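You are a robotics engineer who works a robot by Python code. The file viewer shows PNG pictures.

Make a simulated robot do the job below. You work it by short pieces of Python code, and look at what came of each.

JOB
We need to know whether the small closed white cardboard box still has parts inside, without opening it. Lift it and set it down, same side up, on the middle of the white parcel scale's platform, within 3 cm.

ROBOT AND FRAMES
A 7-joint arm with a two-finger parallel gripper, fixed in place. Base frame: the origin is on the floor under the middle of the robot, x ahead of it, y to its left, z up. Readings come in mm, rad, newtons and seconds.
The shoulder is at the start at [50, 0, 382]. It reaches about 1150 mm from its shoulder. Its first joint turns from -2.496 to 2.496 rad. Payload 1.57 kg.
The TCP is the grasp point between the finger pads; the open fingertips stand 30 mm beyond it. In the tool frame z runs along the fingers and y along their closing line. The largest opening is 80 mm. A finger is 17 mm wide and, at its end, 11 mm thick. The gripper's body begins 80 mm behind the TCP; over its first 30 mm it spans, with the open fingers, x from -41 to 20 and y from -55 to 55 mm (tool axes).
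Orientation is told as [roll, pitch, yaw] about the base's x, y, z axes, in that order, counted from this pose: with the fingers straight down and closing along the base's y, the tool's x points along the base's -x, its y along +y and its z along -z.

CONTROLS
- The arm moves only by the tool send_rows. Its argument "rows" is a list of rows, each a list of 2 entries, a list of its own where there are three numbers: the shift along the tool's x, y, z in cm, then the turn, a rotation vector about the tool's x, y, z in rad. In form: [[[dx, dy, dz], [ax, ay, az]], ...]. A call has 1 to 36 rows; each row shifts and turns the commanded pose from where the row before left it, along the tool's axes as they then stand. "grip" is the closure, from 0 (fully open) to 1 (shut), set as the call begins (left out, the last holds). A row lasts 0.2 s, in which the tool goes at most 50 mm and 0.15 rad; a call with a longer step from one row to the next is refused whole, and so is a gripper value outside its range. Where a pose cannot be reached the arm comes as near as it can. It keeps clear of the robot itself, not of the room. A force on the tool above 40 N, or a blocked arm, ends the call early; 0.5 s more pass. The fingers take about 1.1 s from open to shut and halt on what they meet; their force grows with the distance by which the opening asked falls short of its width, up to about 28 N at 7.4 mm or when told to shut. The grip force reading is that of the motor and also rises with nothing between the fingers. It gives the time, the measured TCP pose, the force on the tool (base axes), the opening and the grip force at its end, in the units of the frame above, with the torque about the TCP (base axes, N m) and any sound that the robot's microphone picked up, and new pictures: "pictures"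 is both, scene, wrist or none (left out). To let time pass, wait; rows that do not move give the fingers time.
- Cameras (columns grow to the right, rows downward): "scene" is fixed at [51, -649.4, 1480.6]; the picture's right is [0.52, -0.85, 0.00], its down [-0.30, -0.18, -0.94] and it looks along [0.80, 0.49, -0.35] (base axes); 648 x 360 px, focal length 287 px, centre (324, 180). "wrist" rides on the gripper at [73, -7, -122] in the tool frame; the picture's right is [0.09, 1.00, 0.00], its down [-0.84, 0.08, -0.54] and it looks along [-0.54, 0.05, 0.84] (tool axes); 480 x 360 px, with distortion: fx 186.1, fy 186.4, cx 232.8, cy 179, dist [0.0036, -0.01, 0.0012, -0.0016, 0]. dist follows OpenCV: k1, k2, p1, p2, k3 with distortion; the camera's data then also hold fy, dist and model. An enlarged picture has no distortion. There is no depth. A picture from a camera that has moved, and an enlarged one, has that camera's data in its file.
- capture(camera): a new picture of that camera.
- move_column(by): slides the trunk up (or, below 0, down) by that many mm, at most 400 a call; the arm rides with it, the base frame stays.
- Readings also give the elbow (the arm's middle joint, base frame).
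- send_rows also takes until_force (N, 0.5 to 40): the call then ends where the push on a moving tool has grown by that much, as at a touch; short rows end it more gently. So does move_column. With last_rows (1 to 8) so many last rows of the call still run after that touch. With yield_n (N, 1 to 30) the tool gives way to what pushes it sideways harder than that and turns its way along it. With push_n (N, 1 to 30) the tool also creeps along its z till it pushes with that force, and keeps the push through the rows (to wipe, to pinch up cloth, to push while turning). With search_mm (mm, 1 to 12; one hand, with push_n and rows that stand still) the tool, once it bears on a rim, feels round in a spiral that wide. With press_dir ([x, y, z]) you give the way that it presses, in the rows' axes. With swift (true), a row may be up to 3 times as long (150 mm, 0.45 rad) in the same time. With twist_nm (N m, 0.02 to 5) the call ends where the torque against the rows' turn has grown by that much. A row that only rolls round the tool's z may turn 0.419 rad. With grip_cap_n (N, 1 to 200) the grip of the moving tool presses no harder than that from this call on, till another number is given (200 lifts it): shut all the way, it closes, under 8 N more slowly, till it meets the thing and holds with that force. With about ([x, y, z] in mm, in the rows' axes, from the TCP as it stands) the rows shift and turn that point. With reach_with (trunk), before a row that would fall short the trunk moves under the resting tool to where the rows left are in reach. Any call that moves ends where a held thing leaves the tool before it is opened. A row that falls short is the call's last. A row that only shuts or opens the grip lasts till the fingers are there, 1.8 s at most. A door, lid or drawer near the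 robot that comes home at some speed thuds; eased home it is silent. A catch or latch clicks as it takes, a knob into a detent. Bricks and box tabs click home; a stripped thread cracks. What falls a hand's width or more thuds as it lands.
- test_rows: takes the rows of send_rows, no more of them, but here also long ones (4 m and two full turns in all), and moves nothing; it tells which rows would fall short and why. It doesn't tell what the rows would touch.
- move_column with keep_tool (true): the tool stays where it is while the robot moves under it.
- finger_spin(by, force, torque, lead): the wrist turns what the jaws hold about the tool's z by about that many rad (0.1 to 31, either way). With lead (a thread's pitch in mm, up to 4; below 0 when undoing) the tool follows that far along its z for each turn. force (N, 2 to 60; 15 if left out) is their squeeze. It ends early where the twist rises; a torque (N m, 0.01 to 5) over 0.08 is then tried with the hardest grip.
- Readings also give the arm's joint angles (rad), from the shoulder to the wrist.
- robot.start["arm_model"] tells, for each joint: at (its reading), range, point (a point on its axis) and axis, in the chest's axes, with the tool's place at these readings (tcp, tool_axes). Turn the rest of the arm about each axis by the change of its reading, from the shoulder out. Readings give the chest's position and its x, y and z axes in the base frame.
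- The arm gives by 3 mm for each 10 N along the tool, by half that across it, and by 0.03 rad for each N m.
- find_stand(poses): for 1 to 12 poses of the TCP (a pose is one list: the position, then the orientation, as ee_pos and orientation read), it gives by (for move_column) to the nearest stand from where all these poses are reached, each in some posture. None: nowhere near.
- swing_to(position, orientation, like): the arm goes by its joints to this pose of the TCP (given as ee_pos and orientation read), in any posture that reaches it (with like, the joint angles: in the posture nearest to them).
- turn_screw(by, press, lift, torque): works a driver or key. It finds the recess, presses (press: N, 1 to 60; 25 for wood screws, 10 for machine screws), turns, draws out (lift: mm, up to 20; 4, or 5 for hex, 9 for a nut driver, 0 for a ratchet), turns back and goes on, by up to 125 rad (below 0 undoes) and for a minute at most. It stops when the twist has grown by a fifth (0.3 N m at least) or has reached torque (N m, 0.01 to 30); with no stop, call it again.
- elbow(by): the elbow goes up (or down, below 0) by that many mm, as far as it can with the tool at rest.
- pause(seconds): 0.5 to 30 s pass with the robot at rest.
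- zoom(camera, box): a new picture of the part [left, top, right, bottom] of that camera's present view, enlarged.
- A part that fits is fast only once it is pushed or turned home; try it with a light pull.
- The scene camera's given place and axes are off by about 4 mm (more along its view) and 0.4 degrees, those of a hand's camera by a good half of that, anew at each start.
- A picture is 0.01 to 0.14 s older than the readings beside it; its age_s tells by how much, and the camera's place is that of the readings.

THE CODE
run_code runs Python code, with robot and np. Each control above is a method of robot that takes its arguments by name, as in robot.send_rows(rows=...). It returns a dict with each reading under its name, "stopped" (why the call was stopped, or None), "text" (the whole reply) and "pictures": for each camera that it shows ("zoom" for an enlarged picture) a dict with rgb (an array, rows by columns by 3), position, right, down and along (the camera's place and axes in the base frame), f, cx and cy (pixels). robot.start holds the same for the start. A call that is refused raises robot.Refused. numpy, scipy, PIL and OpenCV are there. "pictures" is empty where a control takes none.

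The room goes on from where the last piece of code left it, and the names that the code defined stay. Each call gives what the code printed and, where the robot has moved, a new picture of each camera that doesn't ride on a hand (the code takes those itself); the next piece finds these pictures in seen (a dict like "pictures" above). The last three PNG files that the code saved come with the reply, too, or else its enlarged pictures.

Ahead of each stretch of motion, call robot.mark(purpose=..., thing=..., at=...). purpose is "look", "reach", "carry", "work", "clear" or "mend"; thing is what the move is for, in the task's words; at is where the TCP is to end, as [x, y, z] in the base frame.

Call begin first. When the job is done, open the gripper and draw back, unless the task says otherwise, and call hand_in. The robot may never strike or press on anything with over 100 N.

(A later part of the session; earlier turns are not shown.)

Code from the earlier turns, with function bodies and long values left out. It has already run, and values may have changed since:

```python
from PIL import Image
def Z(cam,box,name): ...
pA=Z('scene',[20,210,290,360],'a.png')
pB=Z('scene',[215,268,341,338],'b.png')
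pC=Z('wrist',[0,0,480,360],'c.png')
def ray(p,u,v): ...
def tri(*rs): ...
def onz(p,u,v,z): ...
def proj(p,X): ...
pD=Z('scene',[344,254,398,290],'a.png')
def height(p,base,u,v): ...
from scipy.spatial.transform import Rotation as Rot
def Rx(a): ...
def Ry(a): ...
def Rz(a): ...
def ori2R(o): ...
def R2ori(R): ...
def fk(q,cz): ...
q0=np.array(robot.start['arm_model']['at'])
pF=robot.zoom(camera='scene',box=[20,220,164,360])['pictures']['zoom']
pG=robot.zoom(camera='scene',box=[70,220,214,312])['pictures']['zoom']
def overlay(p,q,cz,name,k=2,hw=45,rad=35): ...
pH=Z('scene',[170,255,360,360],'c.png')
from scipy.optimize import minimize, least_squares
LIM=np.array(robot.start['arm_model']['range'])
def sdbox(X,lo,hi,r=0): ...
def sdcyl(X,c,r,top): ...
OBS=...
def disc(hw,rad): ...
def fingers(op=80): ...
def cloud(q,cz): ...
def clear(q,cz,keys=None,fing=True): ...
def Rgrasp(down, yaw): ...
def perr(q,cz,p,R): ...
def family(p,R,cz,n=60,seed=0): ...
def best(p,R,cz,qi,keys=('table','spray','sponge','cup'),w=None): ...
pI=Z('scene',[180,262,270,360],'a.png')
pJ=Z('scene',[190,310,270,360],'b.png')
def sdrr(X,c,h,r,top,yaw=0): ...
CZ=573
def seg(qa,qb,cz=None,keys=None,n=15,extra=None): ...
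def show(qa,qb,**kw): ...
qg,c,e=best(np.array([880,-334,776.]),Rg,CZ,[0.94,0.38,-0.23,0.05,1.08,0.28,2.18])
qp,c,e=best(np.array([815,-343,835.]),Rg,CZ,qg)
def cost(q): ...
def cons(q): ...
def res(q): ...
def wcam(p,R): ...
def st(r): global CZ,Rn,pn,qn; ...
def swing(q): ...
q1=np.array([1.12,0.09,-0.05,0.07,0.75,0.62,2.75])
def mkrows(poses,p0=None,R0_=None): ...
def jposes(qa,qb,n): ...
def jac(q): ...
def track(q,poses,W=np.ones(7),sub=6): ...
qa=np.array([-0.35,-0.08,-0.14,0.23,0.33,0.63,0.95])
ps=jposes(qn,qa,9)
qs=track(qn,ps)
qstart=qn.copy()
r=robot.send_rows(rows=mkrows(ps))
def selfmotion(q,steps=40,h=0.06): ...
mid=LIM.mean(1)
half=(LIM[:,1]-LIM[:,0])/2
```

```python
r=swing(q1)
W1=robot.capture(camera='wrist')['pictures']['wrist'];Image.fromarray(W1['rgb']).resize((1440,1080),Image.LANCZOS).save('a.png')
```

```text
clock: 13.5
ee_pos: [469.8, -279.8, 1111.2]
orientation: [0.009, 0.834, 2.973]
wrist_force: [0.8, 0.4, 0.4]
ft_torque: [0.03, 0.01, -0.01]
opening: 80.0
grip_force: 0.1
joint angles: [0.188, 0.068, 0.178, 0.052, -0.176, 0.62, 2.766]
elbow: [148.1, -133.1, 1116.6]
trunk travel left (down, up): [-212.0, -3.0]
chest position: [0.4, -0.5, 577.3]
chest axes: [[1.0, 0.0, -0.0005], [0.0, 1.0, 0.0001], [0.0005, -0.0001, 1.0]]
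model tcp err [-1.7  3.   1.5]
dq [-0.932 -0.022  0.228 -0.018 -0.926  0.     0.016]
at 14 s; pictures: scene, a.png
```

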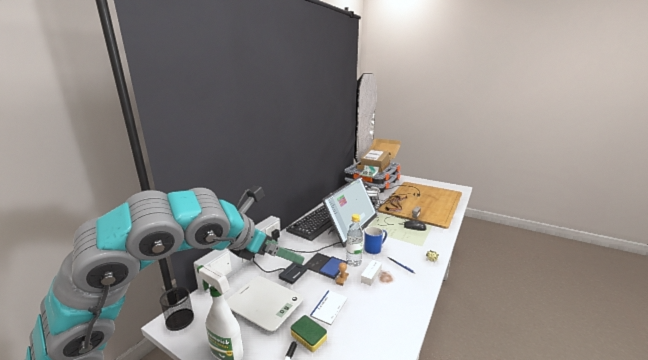

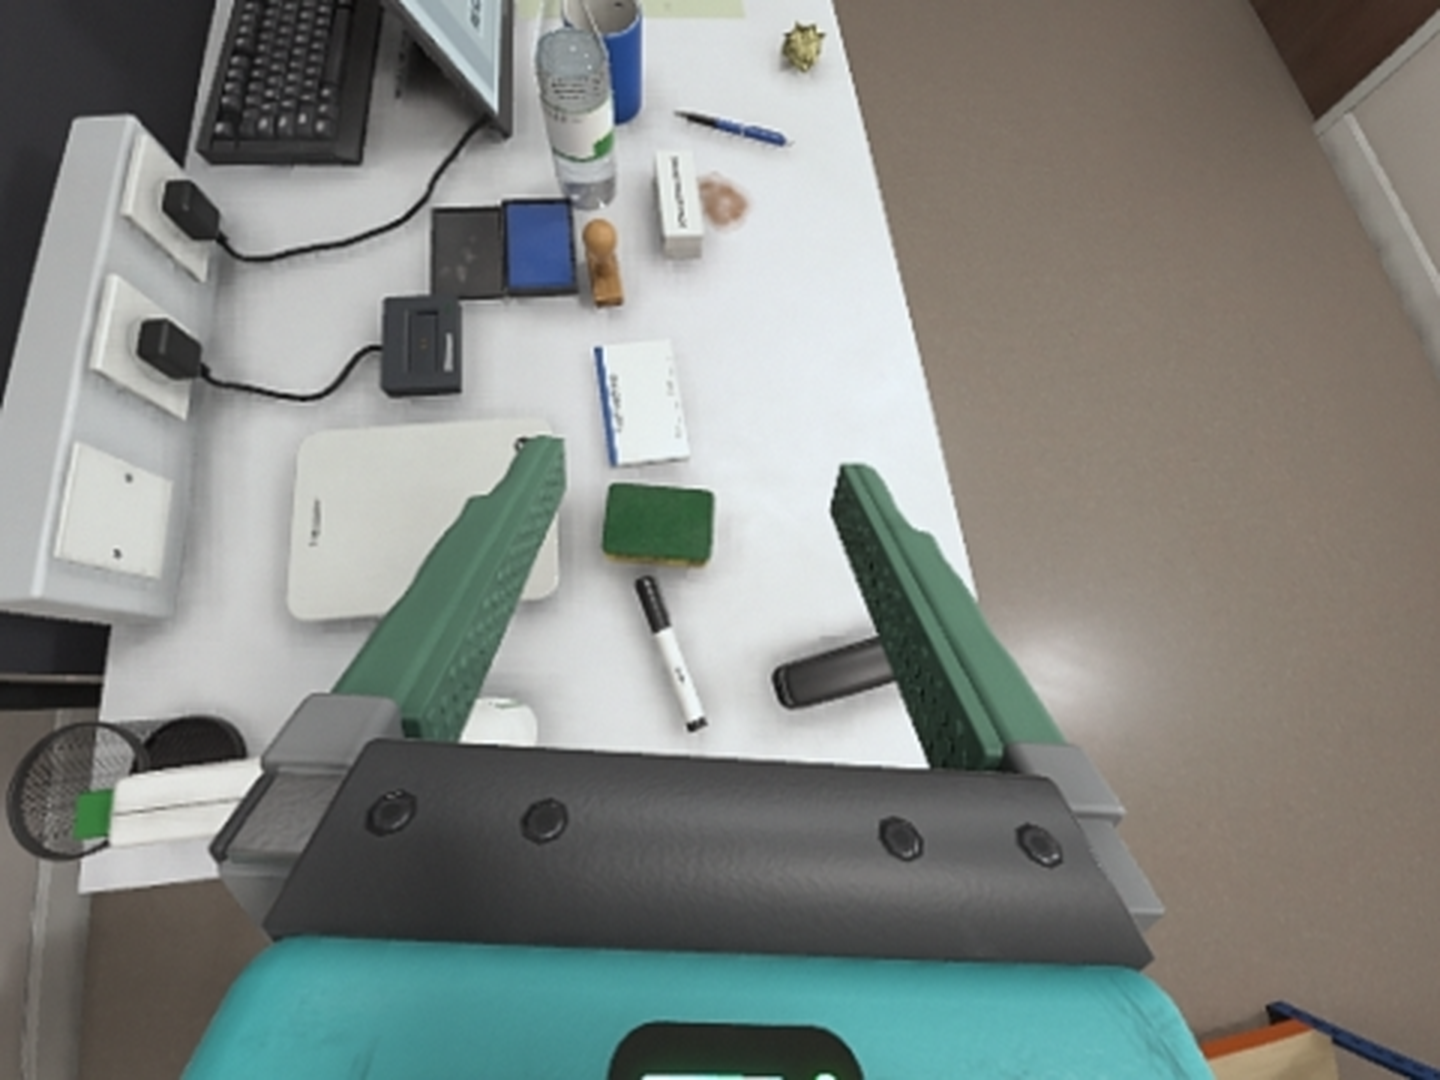

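```python
qprev=np.array([-1.031, -0.054, -0.01, 0.229, -0.288, 0.641, 1.262])
for q in selfmotion(qn,12,0.15):
    J=jac(q);print(q.round(3),'elb',fk(q,CZ)[0][8].round(),'cent',(((q-mid)/half)**2).sum().round(3),'d0',np.linalg.norm(q-q0).round(2),'dprev',np.linalg.norm(q-qprev).round(2),np.abs(q-qprev).max().round(2),'man',round(np.sqrt(np.linalg.det(J@J.T))/1e15,2))
show(qprev,qn)
P,R,_=fk(q1,CZ)
print('track',track(qprev,[(P[-1],R)],sub=30)[-1].round(3),track(qprev,jposes(qprev,q1,20))[-1].round(3))
wA=Z('wrist',[180,35,270,105],'a.png');wB=Z('wrist',[80,125,260,260],'b.png');pK=Z('scene',[20,175,340,360],'c.png')
```

```text
[-0.354  0.074  0.249 -0.053 -0.688  0.67   2.664] elb [ 179. -116. 1109.] cent 2.23 d0 2.25 dprev 1.66 1.4 man 2.13
[-0.35   0.068  0.249 -0.043 -0.687  0.664  2.678] elb [ 175. -118. 1110.] cent 2.201 d0 2.26 dprev 1.67 1.42 man 2.17
[-0.338  0.064  0.248 -0.034 -0.678  0.659  2.69 ] elb [ 172. -120. 1111.] cent 2.175 d0 2.27 dprev 1.68 1.43 man 2.88
[-0.238  0.057  0.24  -0.004 -0.586  0.645  2.729] elb [ 161. -126. 1113.] cent 2.075 d0 2.27 dprev 1.73 1.47 man 7.09
[-0.132  0.058  0.229  0.014 -0.485  0.637  2.747] elb [ 156. -129. 1114.] cent 2.003 d0 2.26 dprev 1.78 1.49 man 10.08
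[-0.025  0.061  0.214  0.029 -0.382  0.631  2.758] elb [ 152. -131. 1116.] cent 1.942 d0 2.25 dprev 1.83 1.5 man 12.52
[ 0.082  0.064  0.197  0.041 -0.279  0.625  2.764] elb [ 150. -132. 1117.] cent 1.889 d0 2.25 dprev 1.89 1.5 man 14.6
[ 0.188  0.068  0.178  0.052 -0.176  0.62   2.766] elb [ 147. -132. 1119.] cent 1.843 d0 2.25 dprev 1.96 1.5 man 16.4
[ 0.294  0.071  0.157  0.061 -0.073  0.616  2.765] elb [ 145. -131. 1121.] cent 1.807 d0 2.26 dprev 2.03 1.5 man 17.93
[0.4   0.074 0.133 0.069 0.03  0.612 2.762] elb [ 144. -130. 1122.] cent 1.781 d0 2.28 dprev 2.11 1.5 man 19.21
[0.505 0.077 0.108 0.076 0.134 0.609 2.757] elb [ 143. -129. 1124.] cent 1.766 d0 2.31 dprev 2.2 1.54 man 20.22
[0.61  0.078 0.082 0.082 0.237 0.607 2.751] elb [ 143. -127. 1125.] cent 1.763 d0 2.34 dprev 2.29 1.64 man 20.97
[0.715 0.08  0.055 0.086 0.341 0.606 2.744] elb [ 143. -126. 1126.] cent 1.773 d0 2.38 dprev 2.38 1.75 man 21.45
[0.819 0.08  0.028 0.088 0.445 0.605 2.737] elb [ 144. -124. 1126.] cent 1.796 d0 2.43 dprev 2.49 1.85 man 21.64
[ 0.924  0.08  -0.     0.089  0.549  0.606  2.73 ] elb [ 145. -123. 1127.] cent 1.833 d0 2.49 dprev 2.59 1.95 man 21.53
[ 1.028  0.079 -0.028  0.089  0.653  0.607  2.725] elb [ 146. -122. 1127.] cent 1.885 d0 2.56 dprev 2.7 2.06 man 21.12
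[ 1.132  0.078 -0.055  0.087  0.757  0.609  2.721] elb [ 147. -121. 1126.] cent 1.95 d0 2.63 dprev 2.82 2.16 man 20.41
[ 1.236  0.076 -0.082  0.084  0.862  0.611  2.719] elb [ 148. -121. 1125.] cent 2.028 d0 2.72 dprev 2.94 2.27 man 19.4
[ 1.34   0.074 -0.107  0.08   0.966  0.614  2.719] elb [ 149. -122. 1124.] cent 2.12 d0 2.81 dprev 3.06 2.37 man 18.08
[ 1.444  0.071 -0.131  0.074  1.071  0.617  2.722] elb [ 150. -122. 1123.] cent 2.225 d0 2.9 dprev 3.19 2.48 man 16.45
{'table': 180, 'spray': 65, 'cup': 162, 'strip': 178, 'back': 62, 'bottle': 408, 'mug': 564, 'stamp': 376, 'sponge': 302, 'scale': 266, 'monitor': 481, 'unknown': 116} dev 111 end [ 468. -277. 1113.] zmin 1034.0
track [-0.13   0.088  0.228 -0.033 -0.46   0.672  2.702] [-0.16   0.1    0.231 -0.058 -0.482  0.681  2.675]
at 14 s; pictures: a.png, b.png, c.png
```

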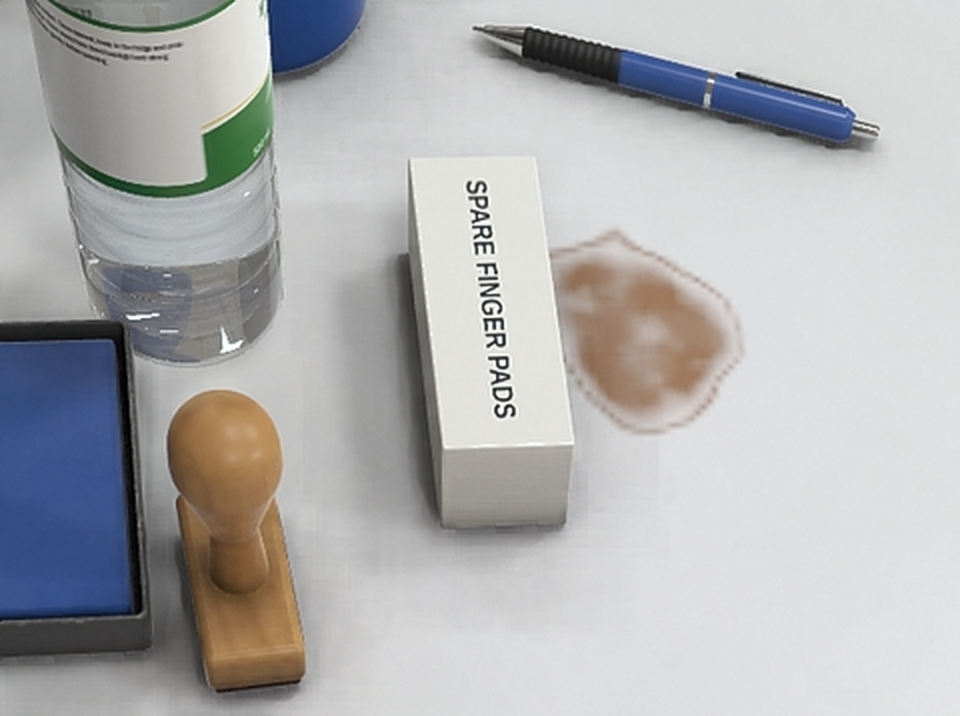

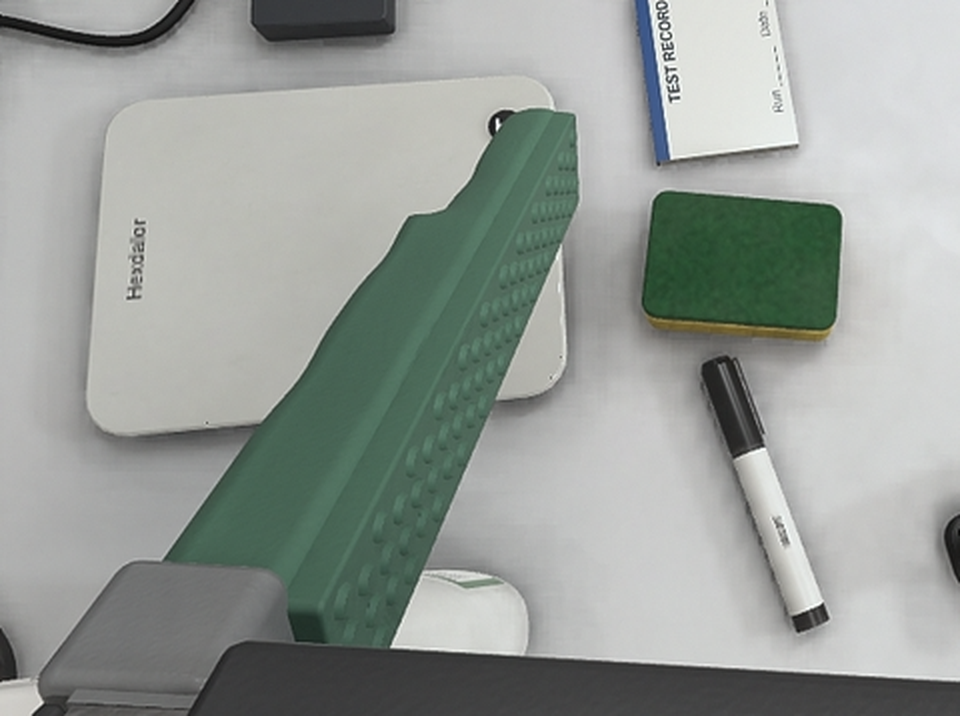

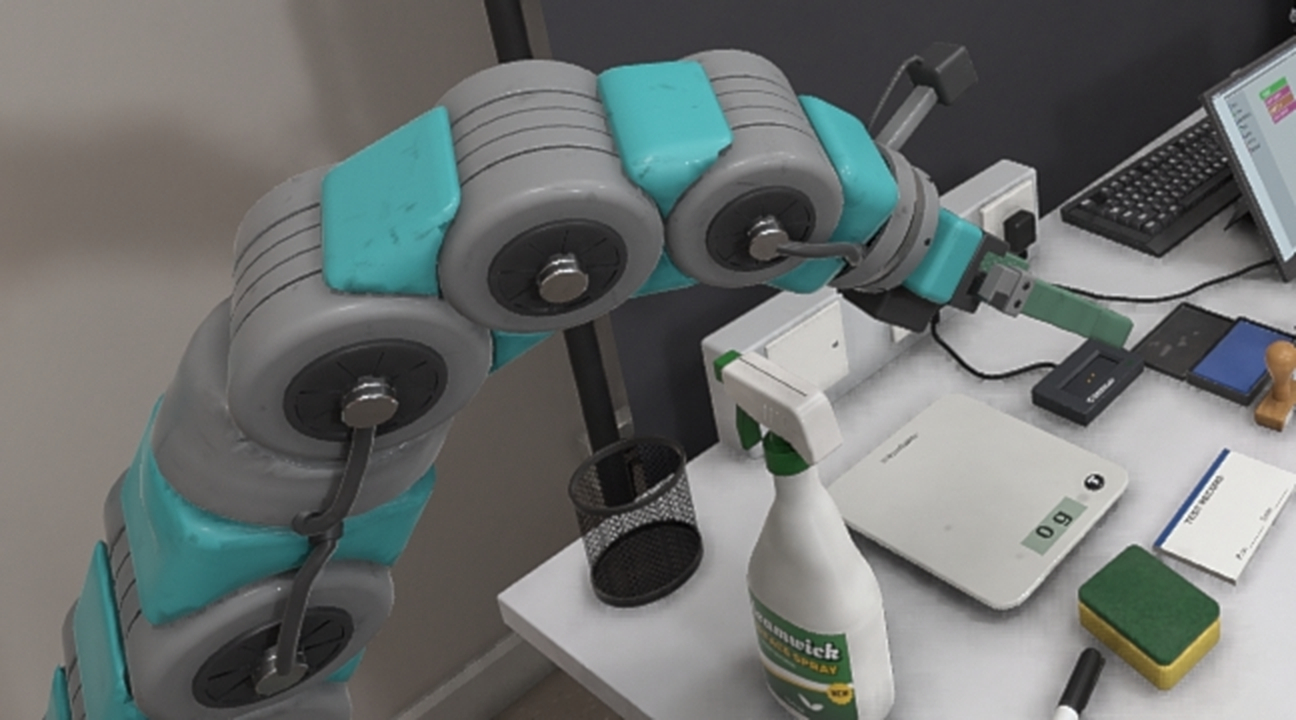

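```python
for a,b in [((454,421),(442,447)),((650,495),(575,444)),((867,177),(535,157)),((683,114),(408,158)),((446,563),(442,526)),((641,638),(565,523)),((962,51),(473,28))]:
    print(tri(ray(pD,a[0]/2,a[1]/2),ray(wA,b[0]/2,b[1]/2)))
print('stamp knob',tri(ray(pD,84/2,252/2),ray(wA,225/2,446/2)))
print('T',tri(ray(pB,820/2,316/2),ray(wB,504/2,124/2)),'H',tri(ray(pB,266/2,259/2),ray(wB,134/2,299/2)),'r',tri(ray(pB,350/2,191/2),ray(wB,139/2,218/2)))
print('corner',tri(ray(pA,583/2,568/2),ray(W1,78/3,892/3)),onz(W1,78/3,892/3,750),onz(W1,220/3,877/3,750))
print('nozzle',tri(ray(pI,441/2,42/2),ray(W1,76/3,840/3)),tri(ray(pI,477/2,21/2),ray(W1,78/3,795/3)))
print('head',tri(ray(pI,492/2,38/2),ray(W1,116/3,815/3)))
for z in (750,800,860): print('spray side',z,onz(wB,528/2,630/2,z),onz(wB,505/2,580/2,z),onz(wB,440/2,569/2,z))
print('stapler',[onz(W1,u/3,v/3,790) for u,v in[(772,670),(782,708),(878,637),(895,682)]])
print('marker',onz(W1,645/3,578/3,760),onz(W1,697/3,728/3,760))
print('scale',[onz(wB,u/2,v/2,768) for u,v in[(108,102),(552,73),(569,394),(84,439)]])
print('pad',[onz(W1,u/3,v/3,756) for u,v in[(594,346),(669,340),(690,458),(611,465)]])
overlay(pK,qn,CZ,'a.png',hw=38,rad=36)
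pL=robot.zoom(camera='scene',box=[20,240,180,360])['pictures']['zoom'];overlay(pL,qn,CZ,'b.png',hw=42,rad=36)
overlay(pF,q0,467,'c.png',hw=42,rad=36)
```

```text
(array([ 858.7, -312.8,  785.3]), [0.6, 0.6])
(array([ 856.9, -352. ,  786.7]), [0.4, 0.4])
(array([ 963.9, -351.8,  787. ]), [0.2, 0.2])
(array([ 966.2, -312.8,  785.5]), [0.3, 0.3])
(array([ 858.3, -313.1,  753.8]), [0.8, 0.8])
(array([ 858.3, -351.7,  753.7]), [0.4, 0.4])
(array([1049.4, -341.9,  760.6]), [0.3, 0.3])
stamp knob (array([ 831. , -250.7,  816.6]), [1.5, 1.5])
T (array([ 652.3, -164.9,  767.3]), [1.5, 1.5]) H (array([577.9,  12.4, 763.1]), [1.2, 1.2]) r (array([619.9,  15.1, 759.4]), [2.0, 2.0])
corner (array([327. , 185.5, 737.7]), [0.3, 0.3]) [329.4 174.9 750. ] [328.5  72.4 750. ]
nozzle (array([ 399.2,  -54.7, 1012.6]), [1.3, 1.3]) (array([ 414.5,  -52.7, 1011.1]), [0.9, 0.9])
head (array([ 406.8,  -72.2, 1016.8]), [0.6, 0.6])
spray side 750 [ 405.5 -164.7  750. ] [ 429.1 -155.   750. ] [ 437.5 -125.4  750. ]
spray side 800 [ 408.  -174.9  800. ] [ 429.2 -166.2  800. ] [ 436.7 -139.6  800. ]
spray side 860 [ 410.9 -187.2  860. ] [ 429.2 -179.6  860. ] [ 435.7 -156.6  860. ]
stapler [array([ 432.1, -358.5,  790. ]), array([ 402.5, -362.2,  790. ]), array([ 448.6, -450.4,  790. ]), array([ 411.7, -457.4,  790. ])]
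marker [ 522.3 -263.9  760. ] [ 393.3 -295.6  760. ]
scale [array([680.5,  26.6, 768. ]), array([ 680.1, -191.2,  768. ]), array([ 511.2, -191.6,  768. ]), array([512.4,  26.4, 768. ])]
pad [array([ 758.7, -234.3,  756. ]), array([ 760.8, -308.6,  756. ]), array([ 633.1, -315.9,  756. ]), array([ 632.2, -241.8,  756. ])]
at 14 s; pictures: a.png, b.png, c.png
```

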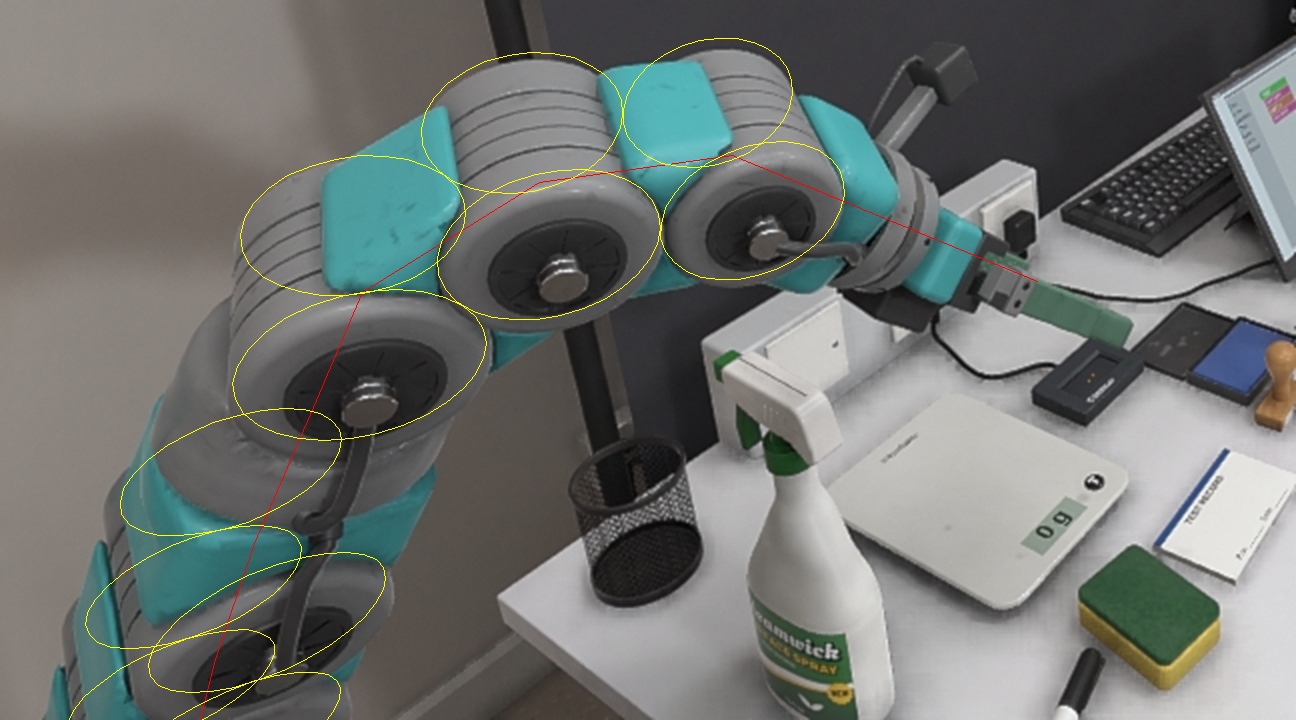

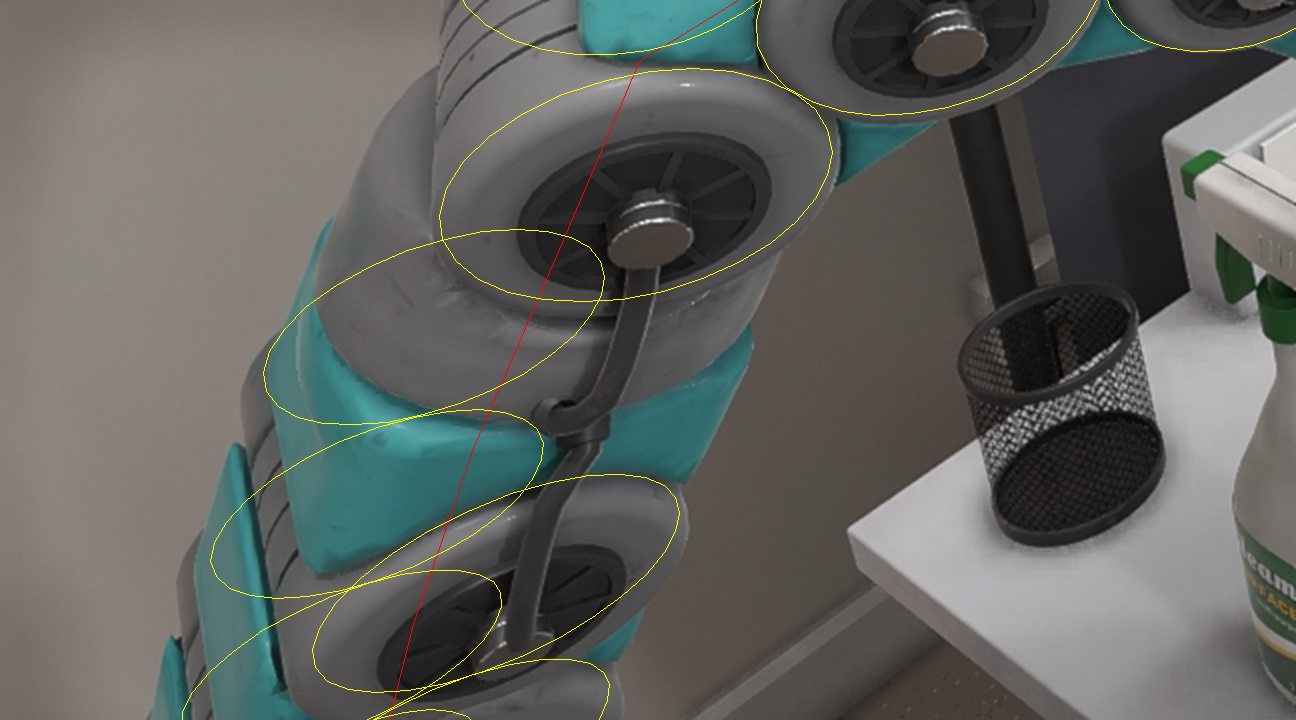

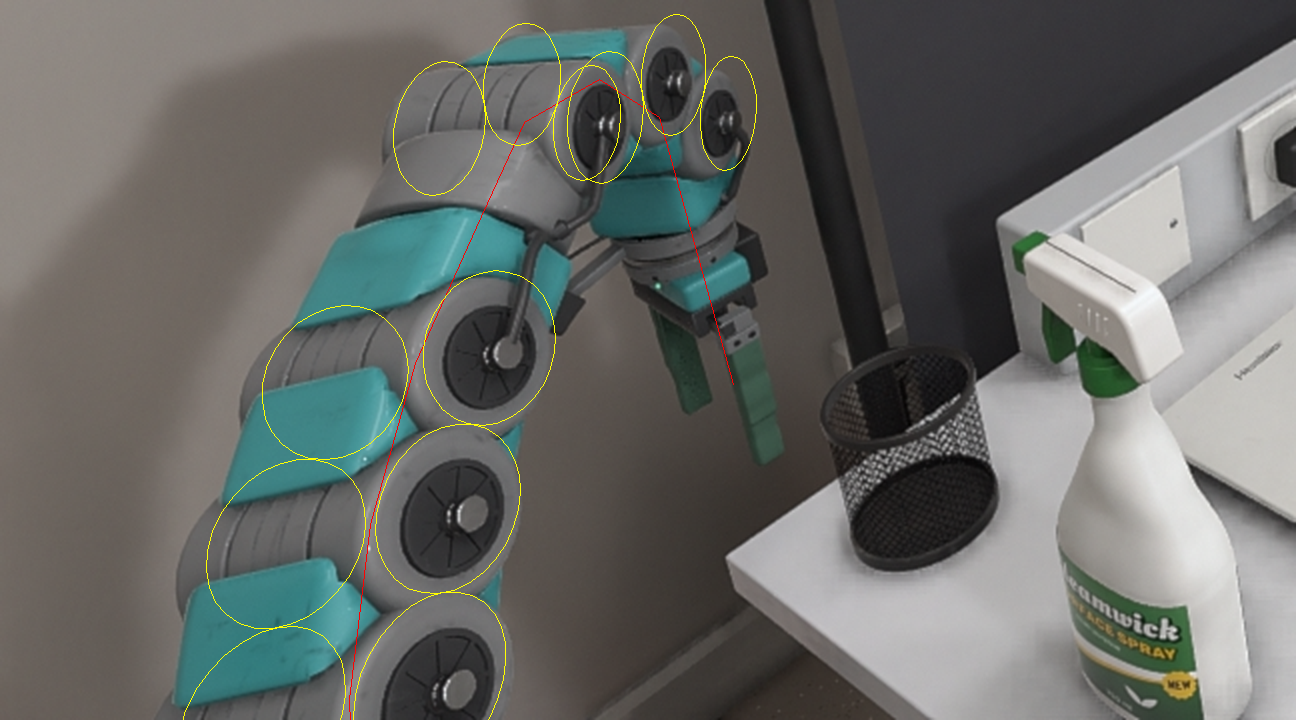

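```python
wC=Z('wrist',[205,180,325,270],'a.png');wD=Z('wrist',[0,180,180,315],'b.png');wE=Z('wrist',[110,50,260,162],'c.png')
```

```text
at 14 s; pictures: a.png, b.png, c.png
```

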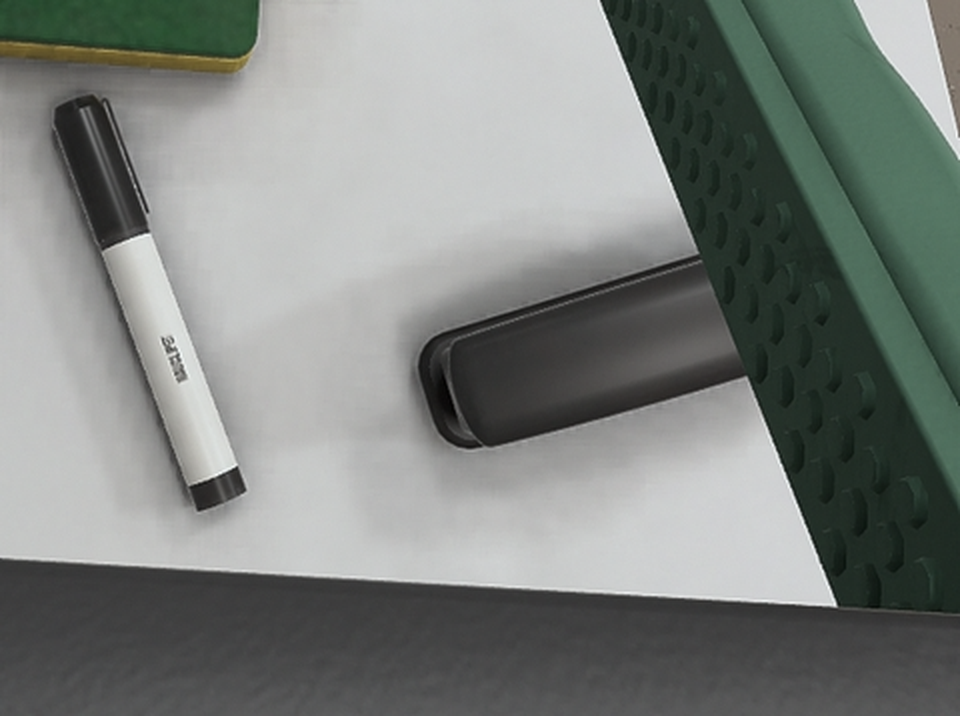

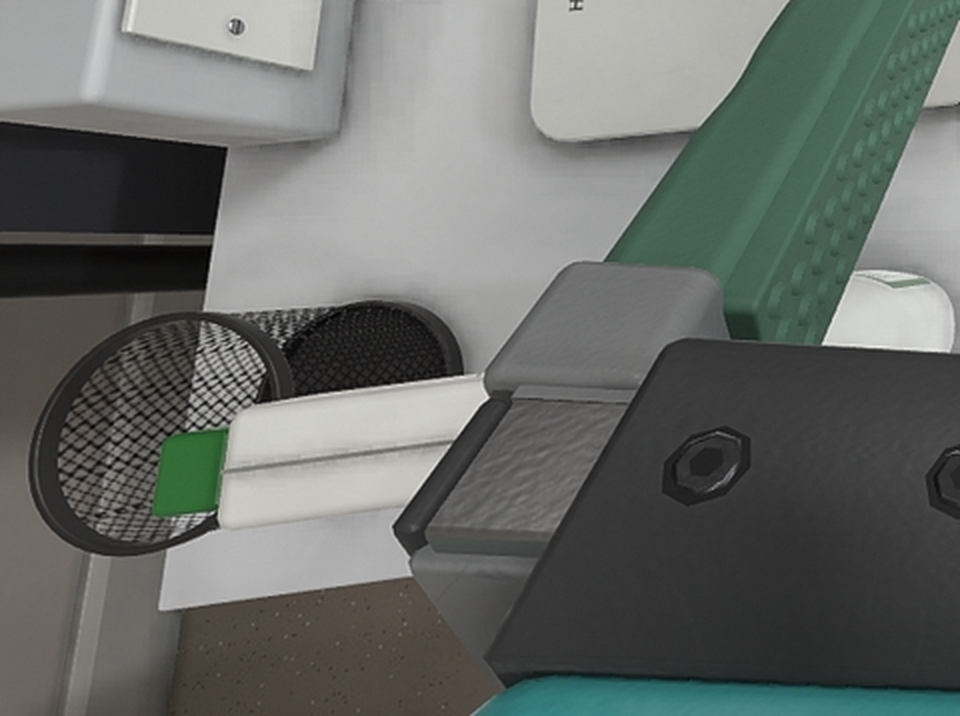

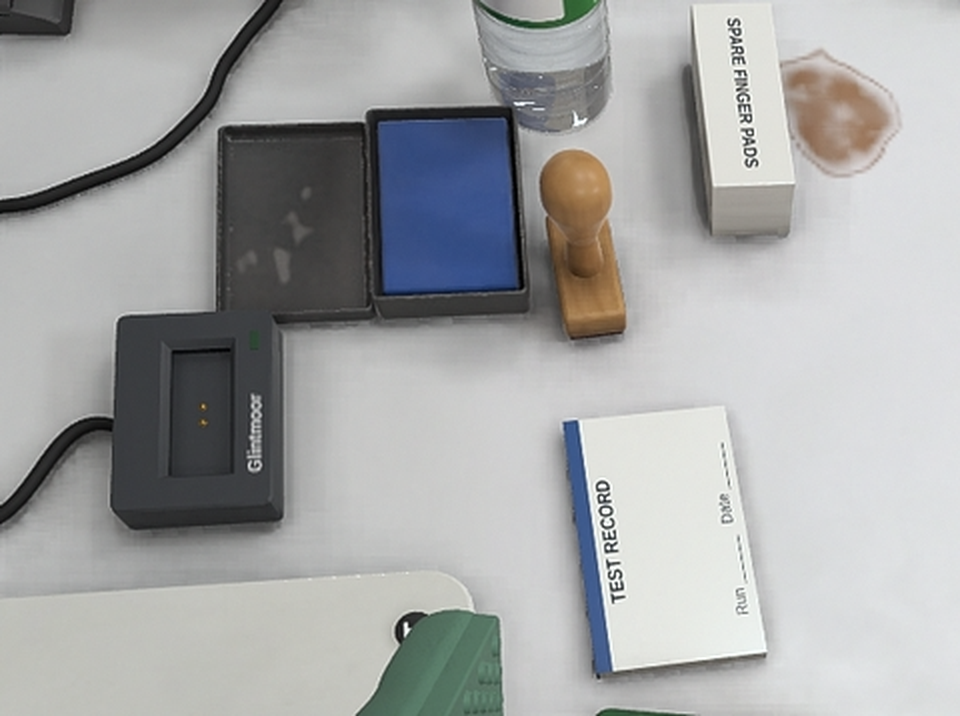

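```python
wF=Z('wrist',[165,115,305,220],'a.png');pM=Z('scene',[230,225,320,275],'b.png');pN=Z('scene',[260,245,404,326],'c.png')
p1,R1=pn.copy(),Rn.copy()
for s in(-1,1):
    for x in(-8.5,8.5):
        X=p1+R1@[x,40*s,30];print(s,x,(2*proj(wF,X)).round(),(2*proj(pM,X)).round(),(2*proj(pM,p1+R1@[x,51*s,30])).round())
```

```text
-1 -8.5 [156. 303.] [671. 335.] [629. 311.]
-1 8.5 [150. 181.] [720. 242.] [678. 219.]
1 -8.5 [752. 352.] [1004.  530.] [1054.  559.]
1 8.5 [781. 236.] [1054.  428.] [1105.  456.]
at 14 s; pictures: a.png, b.png, c.png
```

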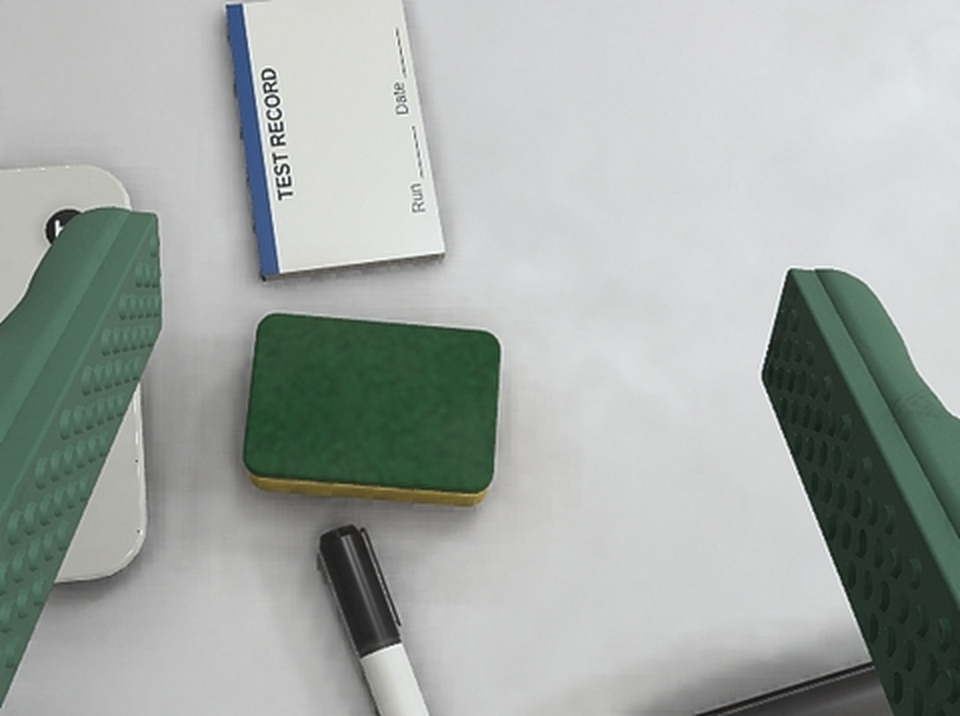

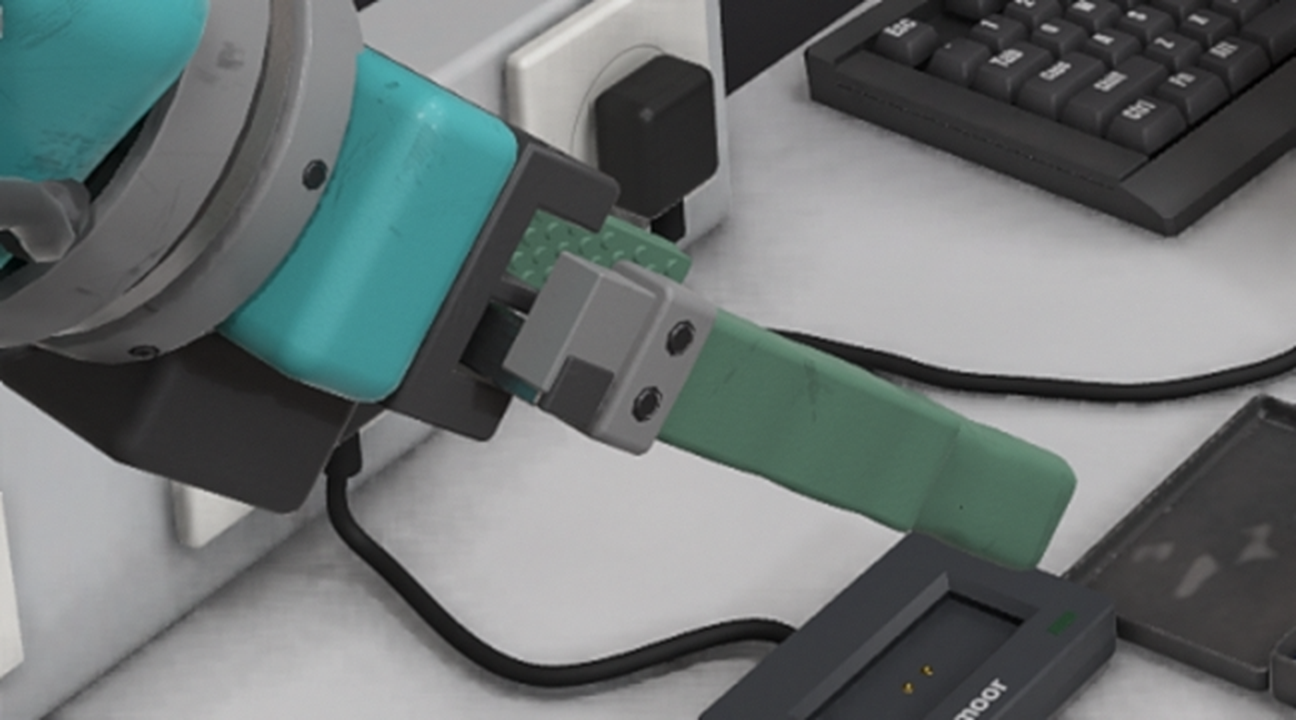

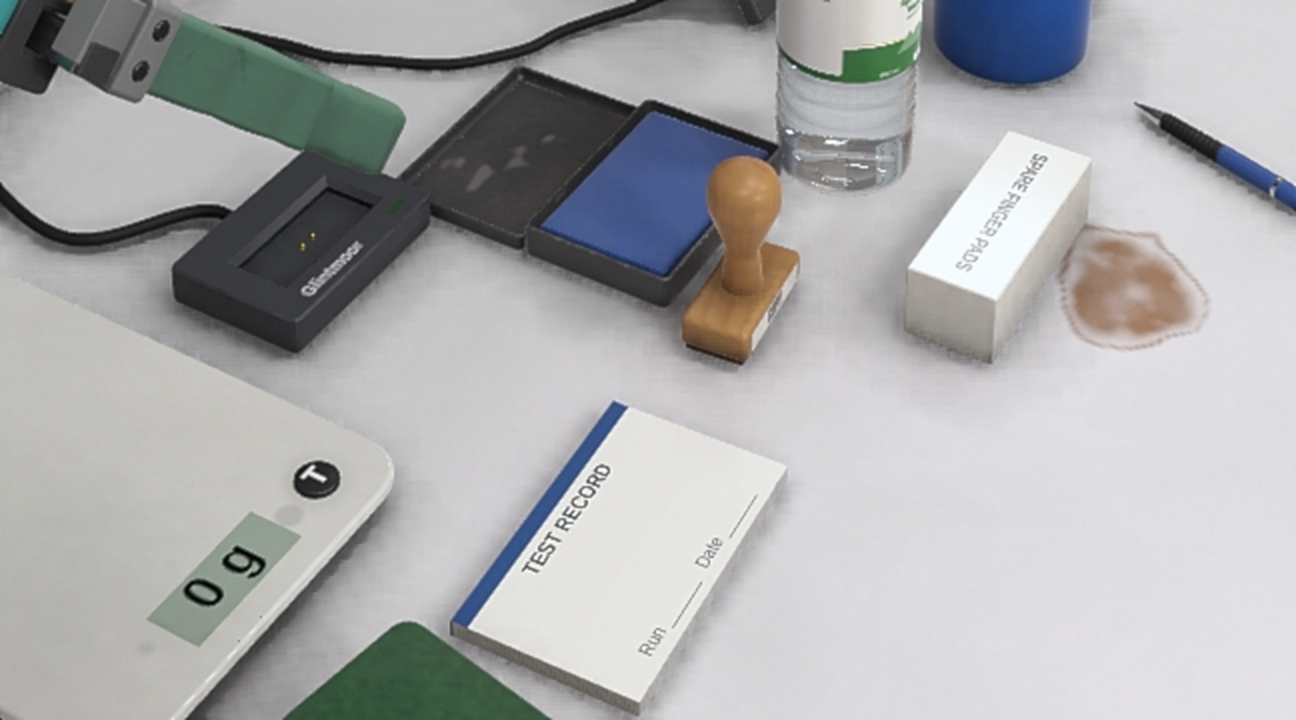

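```python
p0_,R0s=np.array(robot.start['ee_pos']),ori2R(robot.start['orientation'])
for w in (W1,wA,wB,wC,wD,wE,wF): w['Rt']=R1
pC['Rt']=R0s
CAL=np.zeros(12)
def cor(p,c=None):
    c=CAL if c is None else c;o={k:v for k,v in p.items() if k!='rgb'}
    if 'Rt' in p: dR=Rot.from_rotvec(p['Rt']@c[9:12]).as_matrix();dt=p['Rt']@c[6:9]
    else: dR=Rot.from_rotvec(c[3:6]).as_matrix();dt=c[:3]
    o['position']=p['position']+dt
    for k in('right','down','along'): o[k]=dR@p[k]
    return o
KN=[(p1+R1@[-8.2,-40,30],wF,161,328,3),(p1+R1@[8.2,-40,30],wF,157,213,3),(p1+R1@[-8.2,40,30],wF,762,378,3),(p1+R1@[8.2,40,30],wF,789,269,3),
(p1+R1@[8.2,-40,30],pM,693,255,7),(p1+R1@[8.2,49,30],pM,1080,470,9),(p1+R1@[-8.2,49,30],pM,1030,577,9),
(p0_+R0s@[8.2,40,30],pG,579,634,4),(p0_+R0s@[-8.2,40,30],pG,622,612,4),(p0_+R0s@[8.2,-49,30],pG,690,710,5),(p0_+R0s@[-8.2,-49,30],pG,730,685,5)]
PT={'t0':[(pD,454,421),(wA,442,447)],'t1':[(pD,650,495),(wA,575,444)],'t2':[(pD,867,177),(wA,535,157)],'t3':[(pD,683,114),(wA,408,158)],
'b0':[(pD,446,563),(wA,442,526)],'b1':[(pD,641,638),(wA,565,523)],'stain':[(pD,1015,345),(wA,617,230)],'corner':[(pA,583,568),(wD,159,610),(pI,33,487)],
'n0':[(pN,615,401),(wE,563,421)],'n1':[(pN,787,467),(wE,724,406)],'n2':[(pN,638,701),(wE,766,653)],'n3':[(pN,451,622),(wE,596,673)],
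'pin0':[(pN,302,245),(wE,203,422)],'pin1':[(pN,313,236),(wE,204,407)],'pen':[(pD,962,51),(wA,473,28)],'T':[(pB,820,316),(wB,504,124)],
'H':[(pB,266,259),(wB,134,299)],'r':[(pB,350,191),(wB,139,218)],'head':[(pI,492,38),(wD,226,471)],'screw':[(pH,397,61),(W1,128*2/3,478*2/3)],'knob':[(pD,84,252),(wA,225,446)],'cap':[(pH,812,697),(wC,126,240)]}
PLANES=[['b0','b1','stain','corner'],['t0','t1','t2','t3'],['n0','n1','n2','n3']]
EDGE=[('y',pC,0,250),('y',pC,172,520),('y',wD,226,148),('y',pA,856,376),('x',wD,400,580),('x',pH,0,655),('x',pH,80,719)]
def ba():
    global CAL,PX
    names=list(PT);x0=np.r_[CAL,0,np.ravel([tri(*[ray(p,u/2,v/2) for p,u,v in PT[n]])[0] for n in names])]
    def ang(p,u,v,X,c,px):
        o,d=ray(cor(p,c),u/2,v/2);e=(X-o)/np.linalg.norm(X-o);return np.cross(e,d)/np.hypot(px/2/p['f'],0.0007)
    def f(x):
        c=x[:12];X=dict(zip(names,x[13:].reshape(-1,3)));r=[c/np.array([4]*3+[.006]*3+[2.3]*3+[.0035]*3),[x[12]/0.02]]
        for Xk,p,u,v,px in KN: r.append(ang(p,u,v,Xk,c,px))
        for n in names:
            for p,u,v in PT[n]: r.append(ang(p,u,v,X[n],c,2.5 if n not in('cap','knob') else 6))
        for g in PLANES:
            z=np.array([X[n][2] for n in g]);r.append((z-z.mean())/0.5)
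        r.append([(X['T'][2]-1.5-X['H'][2])/1.5,X['H'][2]-X['r'][2]])
        for ax,p,u,v in EDGE:
            o,d=ray(cor(p,c),u/2,v/2);e=Rz(x[12])[:,0 if ax=='y' else 1];n=np.cross(e,d);n/=np.linalg.norm(n);r.append([(X['corner']-o)@n/1.5])
        return np.concatenate(r)
    s=least_squares(f,x0,loss='soft_l1',x_scale='jac');CAL=s.x[:12];PX=dict(zip(names,s.x[13:].reshape(-1,3)))
    print(s.cost,len(s.fun),CAL.round(4),s.x[12]);print({k:v.round(1).tolist() for k,v in PX.items()})
ba()
ZT=PX['corner'][2]
for z in (ZT+5,800): print('spray side',z,[onz(cor(wB),u/2,v/2,z) for u,v in[(528,630),(505,580),(440,569)]])
print('spray base',[onz(cor(pJ),u/2,v/2,ZT+4) for u,v in [(370,610),(420,685),(480,718),(800,716),(838,660)]])
print('scale',[onz(cor(wB),u/2,v/2,PX['H'][2]) for u,v in[(108,102),(552,73),(569,394),(84,439)]])
print('stapler',[onz(cor(wC),u/2,v/2,z) for u,v,z in[(420,345,755),(450,448,755),(450,345,800),(485,445,800),(700,258,800)]])
```

```text
5.712862712150176 202 [ 1.7088  1.2817 -0.0713  0.0021 -0.0006 -0.0068  2.6441 -1.0824  2.3982  0.0014  0.0013 -0.0007] 0.003145261838730971
{'t0': [869.6, -312.5, 780.1], 't1': [868.9, -352.0, 780.1], 't2': [978.2, -352.0, 780.1], 't3': [978.9, -312.7, 780.0], 'b0': [869.4, -312.8, 748.2], 'b1': [869.0, -351.7, 748.2], 'stain': [984.5, -382.3, 748.1], 'corner': [331.6, 177.2, 748.2], 'n0': [764.0, -233.2, 754.5], 'n1': [767.3, -308.8, 754.5], 'n2': [640.8, -315.1, 754.5], 'n3': [636.9, -239.6, 754.5], 'pin0': [767.4, -74.8, 763.3], 'pin1': [775.3, -74.9, 762.8], 'pen': [1066.5, -342.0, 752.3], 'T': [657.5, -164.8, 767.7], 'H': [582.2, 10.9, 766.3], 'r': [621.9, 11.0, 766.2], 'head': [411.5, -73.7, 1019.8], 'screw': [631.2, 120.9, 816.8], 'knob': [842.0, -249.5, 811.2], 'cap': [480.3, -274.6, 763.1]}
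spray side 753.156697488457 [array([ 409.9, -164.8,  753.2]), array([ 433.3, -155.1,  753.2]), array([ 441.6, -125.6,  753.2])]
spray side 800 [array([ 412.1, -174.4,  800. ]), array([ 433.3, -165.6,  800. ]), array([ 440.8, -138.9,  800. ])]
spray base [array([386. , -75.9, 752.2]), array([380.6, -97. , 752.2]), array([ 381.9, -112.2,  752.2]), array([ 413.4, -163.5,  752.2]), array([ 425.3, -161.1,  752.2])]
scale [array([685.7,  29. , 766.3]), array([ 685.6, -189.9,  766.3]), array([ 515.8, -190.6,  766.3]), array([516.7,  28.4, 766.3])]
stapler [array([ 436.7, -365.8,  755. ]), array([ 403.9, -370.8,  755. ]), array([ 435.4, -365.5,  800. ]), array([ 406.3, -371.5,  800. ]), array([ 452.6, -445.9,  800. ])]
at 14 s; pictures: none, as the robot has not moved
```

```python
OBS.pop('unknown',None)
OBS['table']=lambda X:sdbox(X,[332,-575,715],[2125,178,748])
OBS['spray']=lambda X:sdrr(X,[410.5,-117],[31,50],23,1024)
OBS['sponge']=lambda X:sdrr(X,[573,-280],[33,48],6,780,-0.16)
OBS['stapler']=lambda X:sdrr(X,[436,-442],[19,78],8,812,0.19)
OBS['stamp']=lambda X:np.minimum(sdbox(X,[812,-263,740],[870,-236,770]),sdcyl(X,[842,-249.5],16,829))
OBS['bottle']=lambda X:sdcyl(X,[968,-238],33,965)
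OBS['scale']=lambda X:sdbox(X,[515,-191,740],[686,29,767])
OBS['pad']=lambda X:sdbox(X,[636,-316,740],[768,-233,755])
OBS['marker']=lambda X:sdrr(X,[460,-280],[68,9],4,766,0.24)
ts=np.linspace(0,2*np.pi,16,endpoint=False)
def disc(hw,rad): return np.array([[rad*np.cos(t),y,rad*np.sin(t)] for t in ts for y in(-hw,0,hw)]+[[0,s*(hw+10),z] for s in(-1,1) for z in(-8,8)]+[[x,y,z] for x in(-rad-1,0,rad+1) for y in(-hw,0,hw) for z in(20,36,52)])
Dbig=disc(50,37);Dm=disc(43,36);Ds=disc(39,36)
HAND=np.array([[42*np.cos(t),42*np.sin(t),z] for t in ts for z in(-175,-150,-125)]+[[x,y,z] for x in(-21,21) for y in(-48,0,48) for z in(-80,-100,-122)]+[[x,y,z] for x in(-12,12) for y in(-57,57) for z in(-60,-88)]+[[-44,y,z] for y in(-25,0,25) for z in(-95,-145)]+[[x,y,z] for x in(60,90) for y in(-22,8) for z in(-115,-145)])
KEYS=['table','spray','sponge','stapler','marker']
def ik(p,R,qi,j3=None):
    f=(lambda q:perr(q,CZ,p,R)) if j3 is None else (lambda q:np.r_[perr(q,CZ,p,R),300*(q[2]-j3)])
    s=least_squares(f,np.clip(qi,LIM[:,0]+1e-4,LIM[:,1]-1e-4),bounds=(LIM[:,0],LIM[:,1]),max_nfev=80);return s.x,np.sqrt(2*s.cost)
CZ_=CZ;CZ=574
for x in (872,882):
  for dn in (17,22):
    for yw in (0,8,13,17,21):
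        p=np.array([x,-333,773.]);R=Rgrasp(np.radians(dn),np.radians(yw));q,e=ik(p,R,qg,0)
        if e>0.5: print(x,dn,yw,'unreach');continue
        s=''
        for j3 in (0.1,0,-0.1,-0.2,-0.3,-0.4):
            q2,e=ik(p,R,q,j3)
            if e>0.5: s+=' |    --    ';continue
            c=clear(q2,CZ,KEYS);s+=' | %3d %3d %3d'%(c['table'][0],c['spray'][0],c['sponge'][0])
        print(x,dn,yw,'q4 %.2f'%q[3],s)
CZ=CZ_
```

```text
872 17 0 q4 0.22  |  30 -13  25 |  31 -13  26 |  30 -11  26 |  29 -11  24 |  26  -6  20 |  22   9  16
872 17 8 q4 0.18  |  29  -2  25 |  29   3  25 |  29   9  25 |  27  18  23 |  24  31  20 |  -4  61  23
872 17 13 q4 0.14  |  28   9  28 |  28  16  29 |  28  24  29 |  26  36  29 |   3  57  21 |    --    
872 17 17 q4 0.10  |  18  15  25 |  22  28  28 |  18  39  28 |   3  54  22 |    --     |    --    
872 17 21 q4 0.05  |  -6  11  17 |  -3  28  21 | -10  46  21 |    --     |    --     |    --    
872 22 0 q4 0.19  |  38 -19  39 |  39 -17  40 |  38 -13  39 |  37  -7  38 |  36   1  36 |  26  25  35
872 22 8 q4 0.14  |  39  -7  41 |  39   0  41 |  39   8  41 |  38  20  40 |  20  40  37 |    --    
872 22 13 q4 0.10  |  28   5  40 |  30  15  42 |  27  25  40 |  15  41  35 |    --     |    --    
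872 22 17 q4 0.05  |   4   7  32 |   8  22  35 |   1  37  32 |    --     |    --     |    --    
872 22 21 q4 -0.06  |    --     | -15  26   9 |    --     |    --     |    --     |    --    
882 17 0 q4 0.20  |  28 -21  27 |  29 -19  27 |  28 -16  27 |  27 -10  25 |  24  -2  21 |  21  18  16
882 17 8 q4 0.16  |  28  -6  25 |  28   0  25 |  27   7  24 |  25  18  22 |  20  36  18 |    --    
882 17 13 q4 0.12  |  25   6  25 |  27  16  27 |  25  25  25 |  14  39  20 | -16  66   5 |    --    
882 17 17 q4 0.07  |   2   7  16 |   6  21  19 |   0  36  21 | -16  56  15 |    --     |    --    
882 17 21 q4 -0.01  | -16   6   1 | -16  25   7 |    --     |    --     |    --     |    --    
882 22 0 q4 0.17  |  38 -23  42 |  38 -19  42 |  37 -15  41 |  37  -7  40 |  36   7  38 |  -4  38  21
882 22 8 q4 0.12  |  29  -8  40 |  37  -1  41 |  35   8  40 |  25  22  36 |  -9  47  19 |    --    
882 22 13 q4 0.07  |  12   0  32 |  14  17  33 |  11  29  31 | -11  47  20 |    --     |    --    
882 22 17 q4 0.01  | -16  -3  14 | -12  16  20 | -16  35   9 |    --     |    --     |    --    
882 22 21 unreach
at 14 s; pictures: none, as the robot has not moved
```

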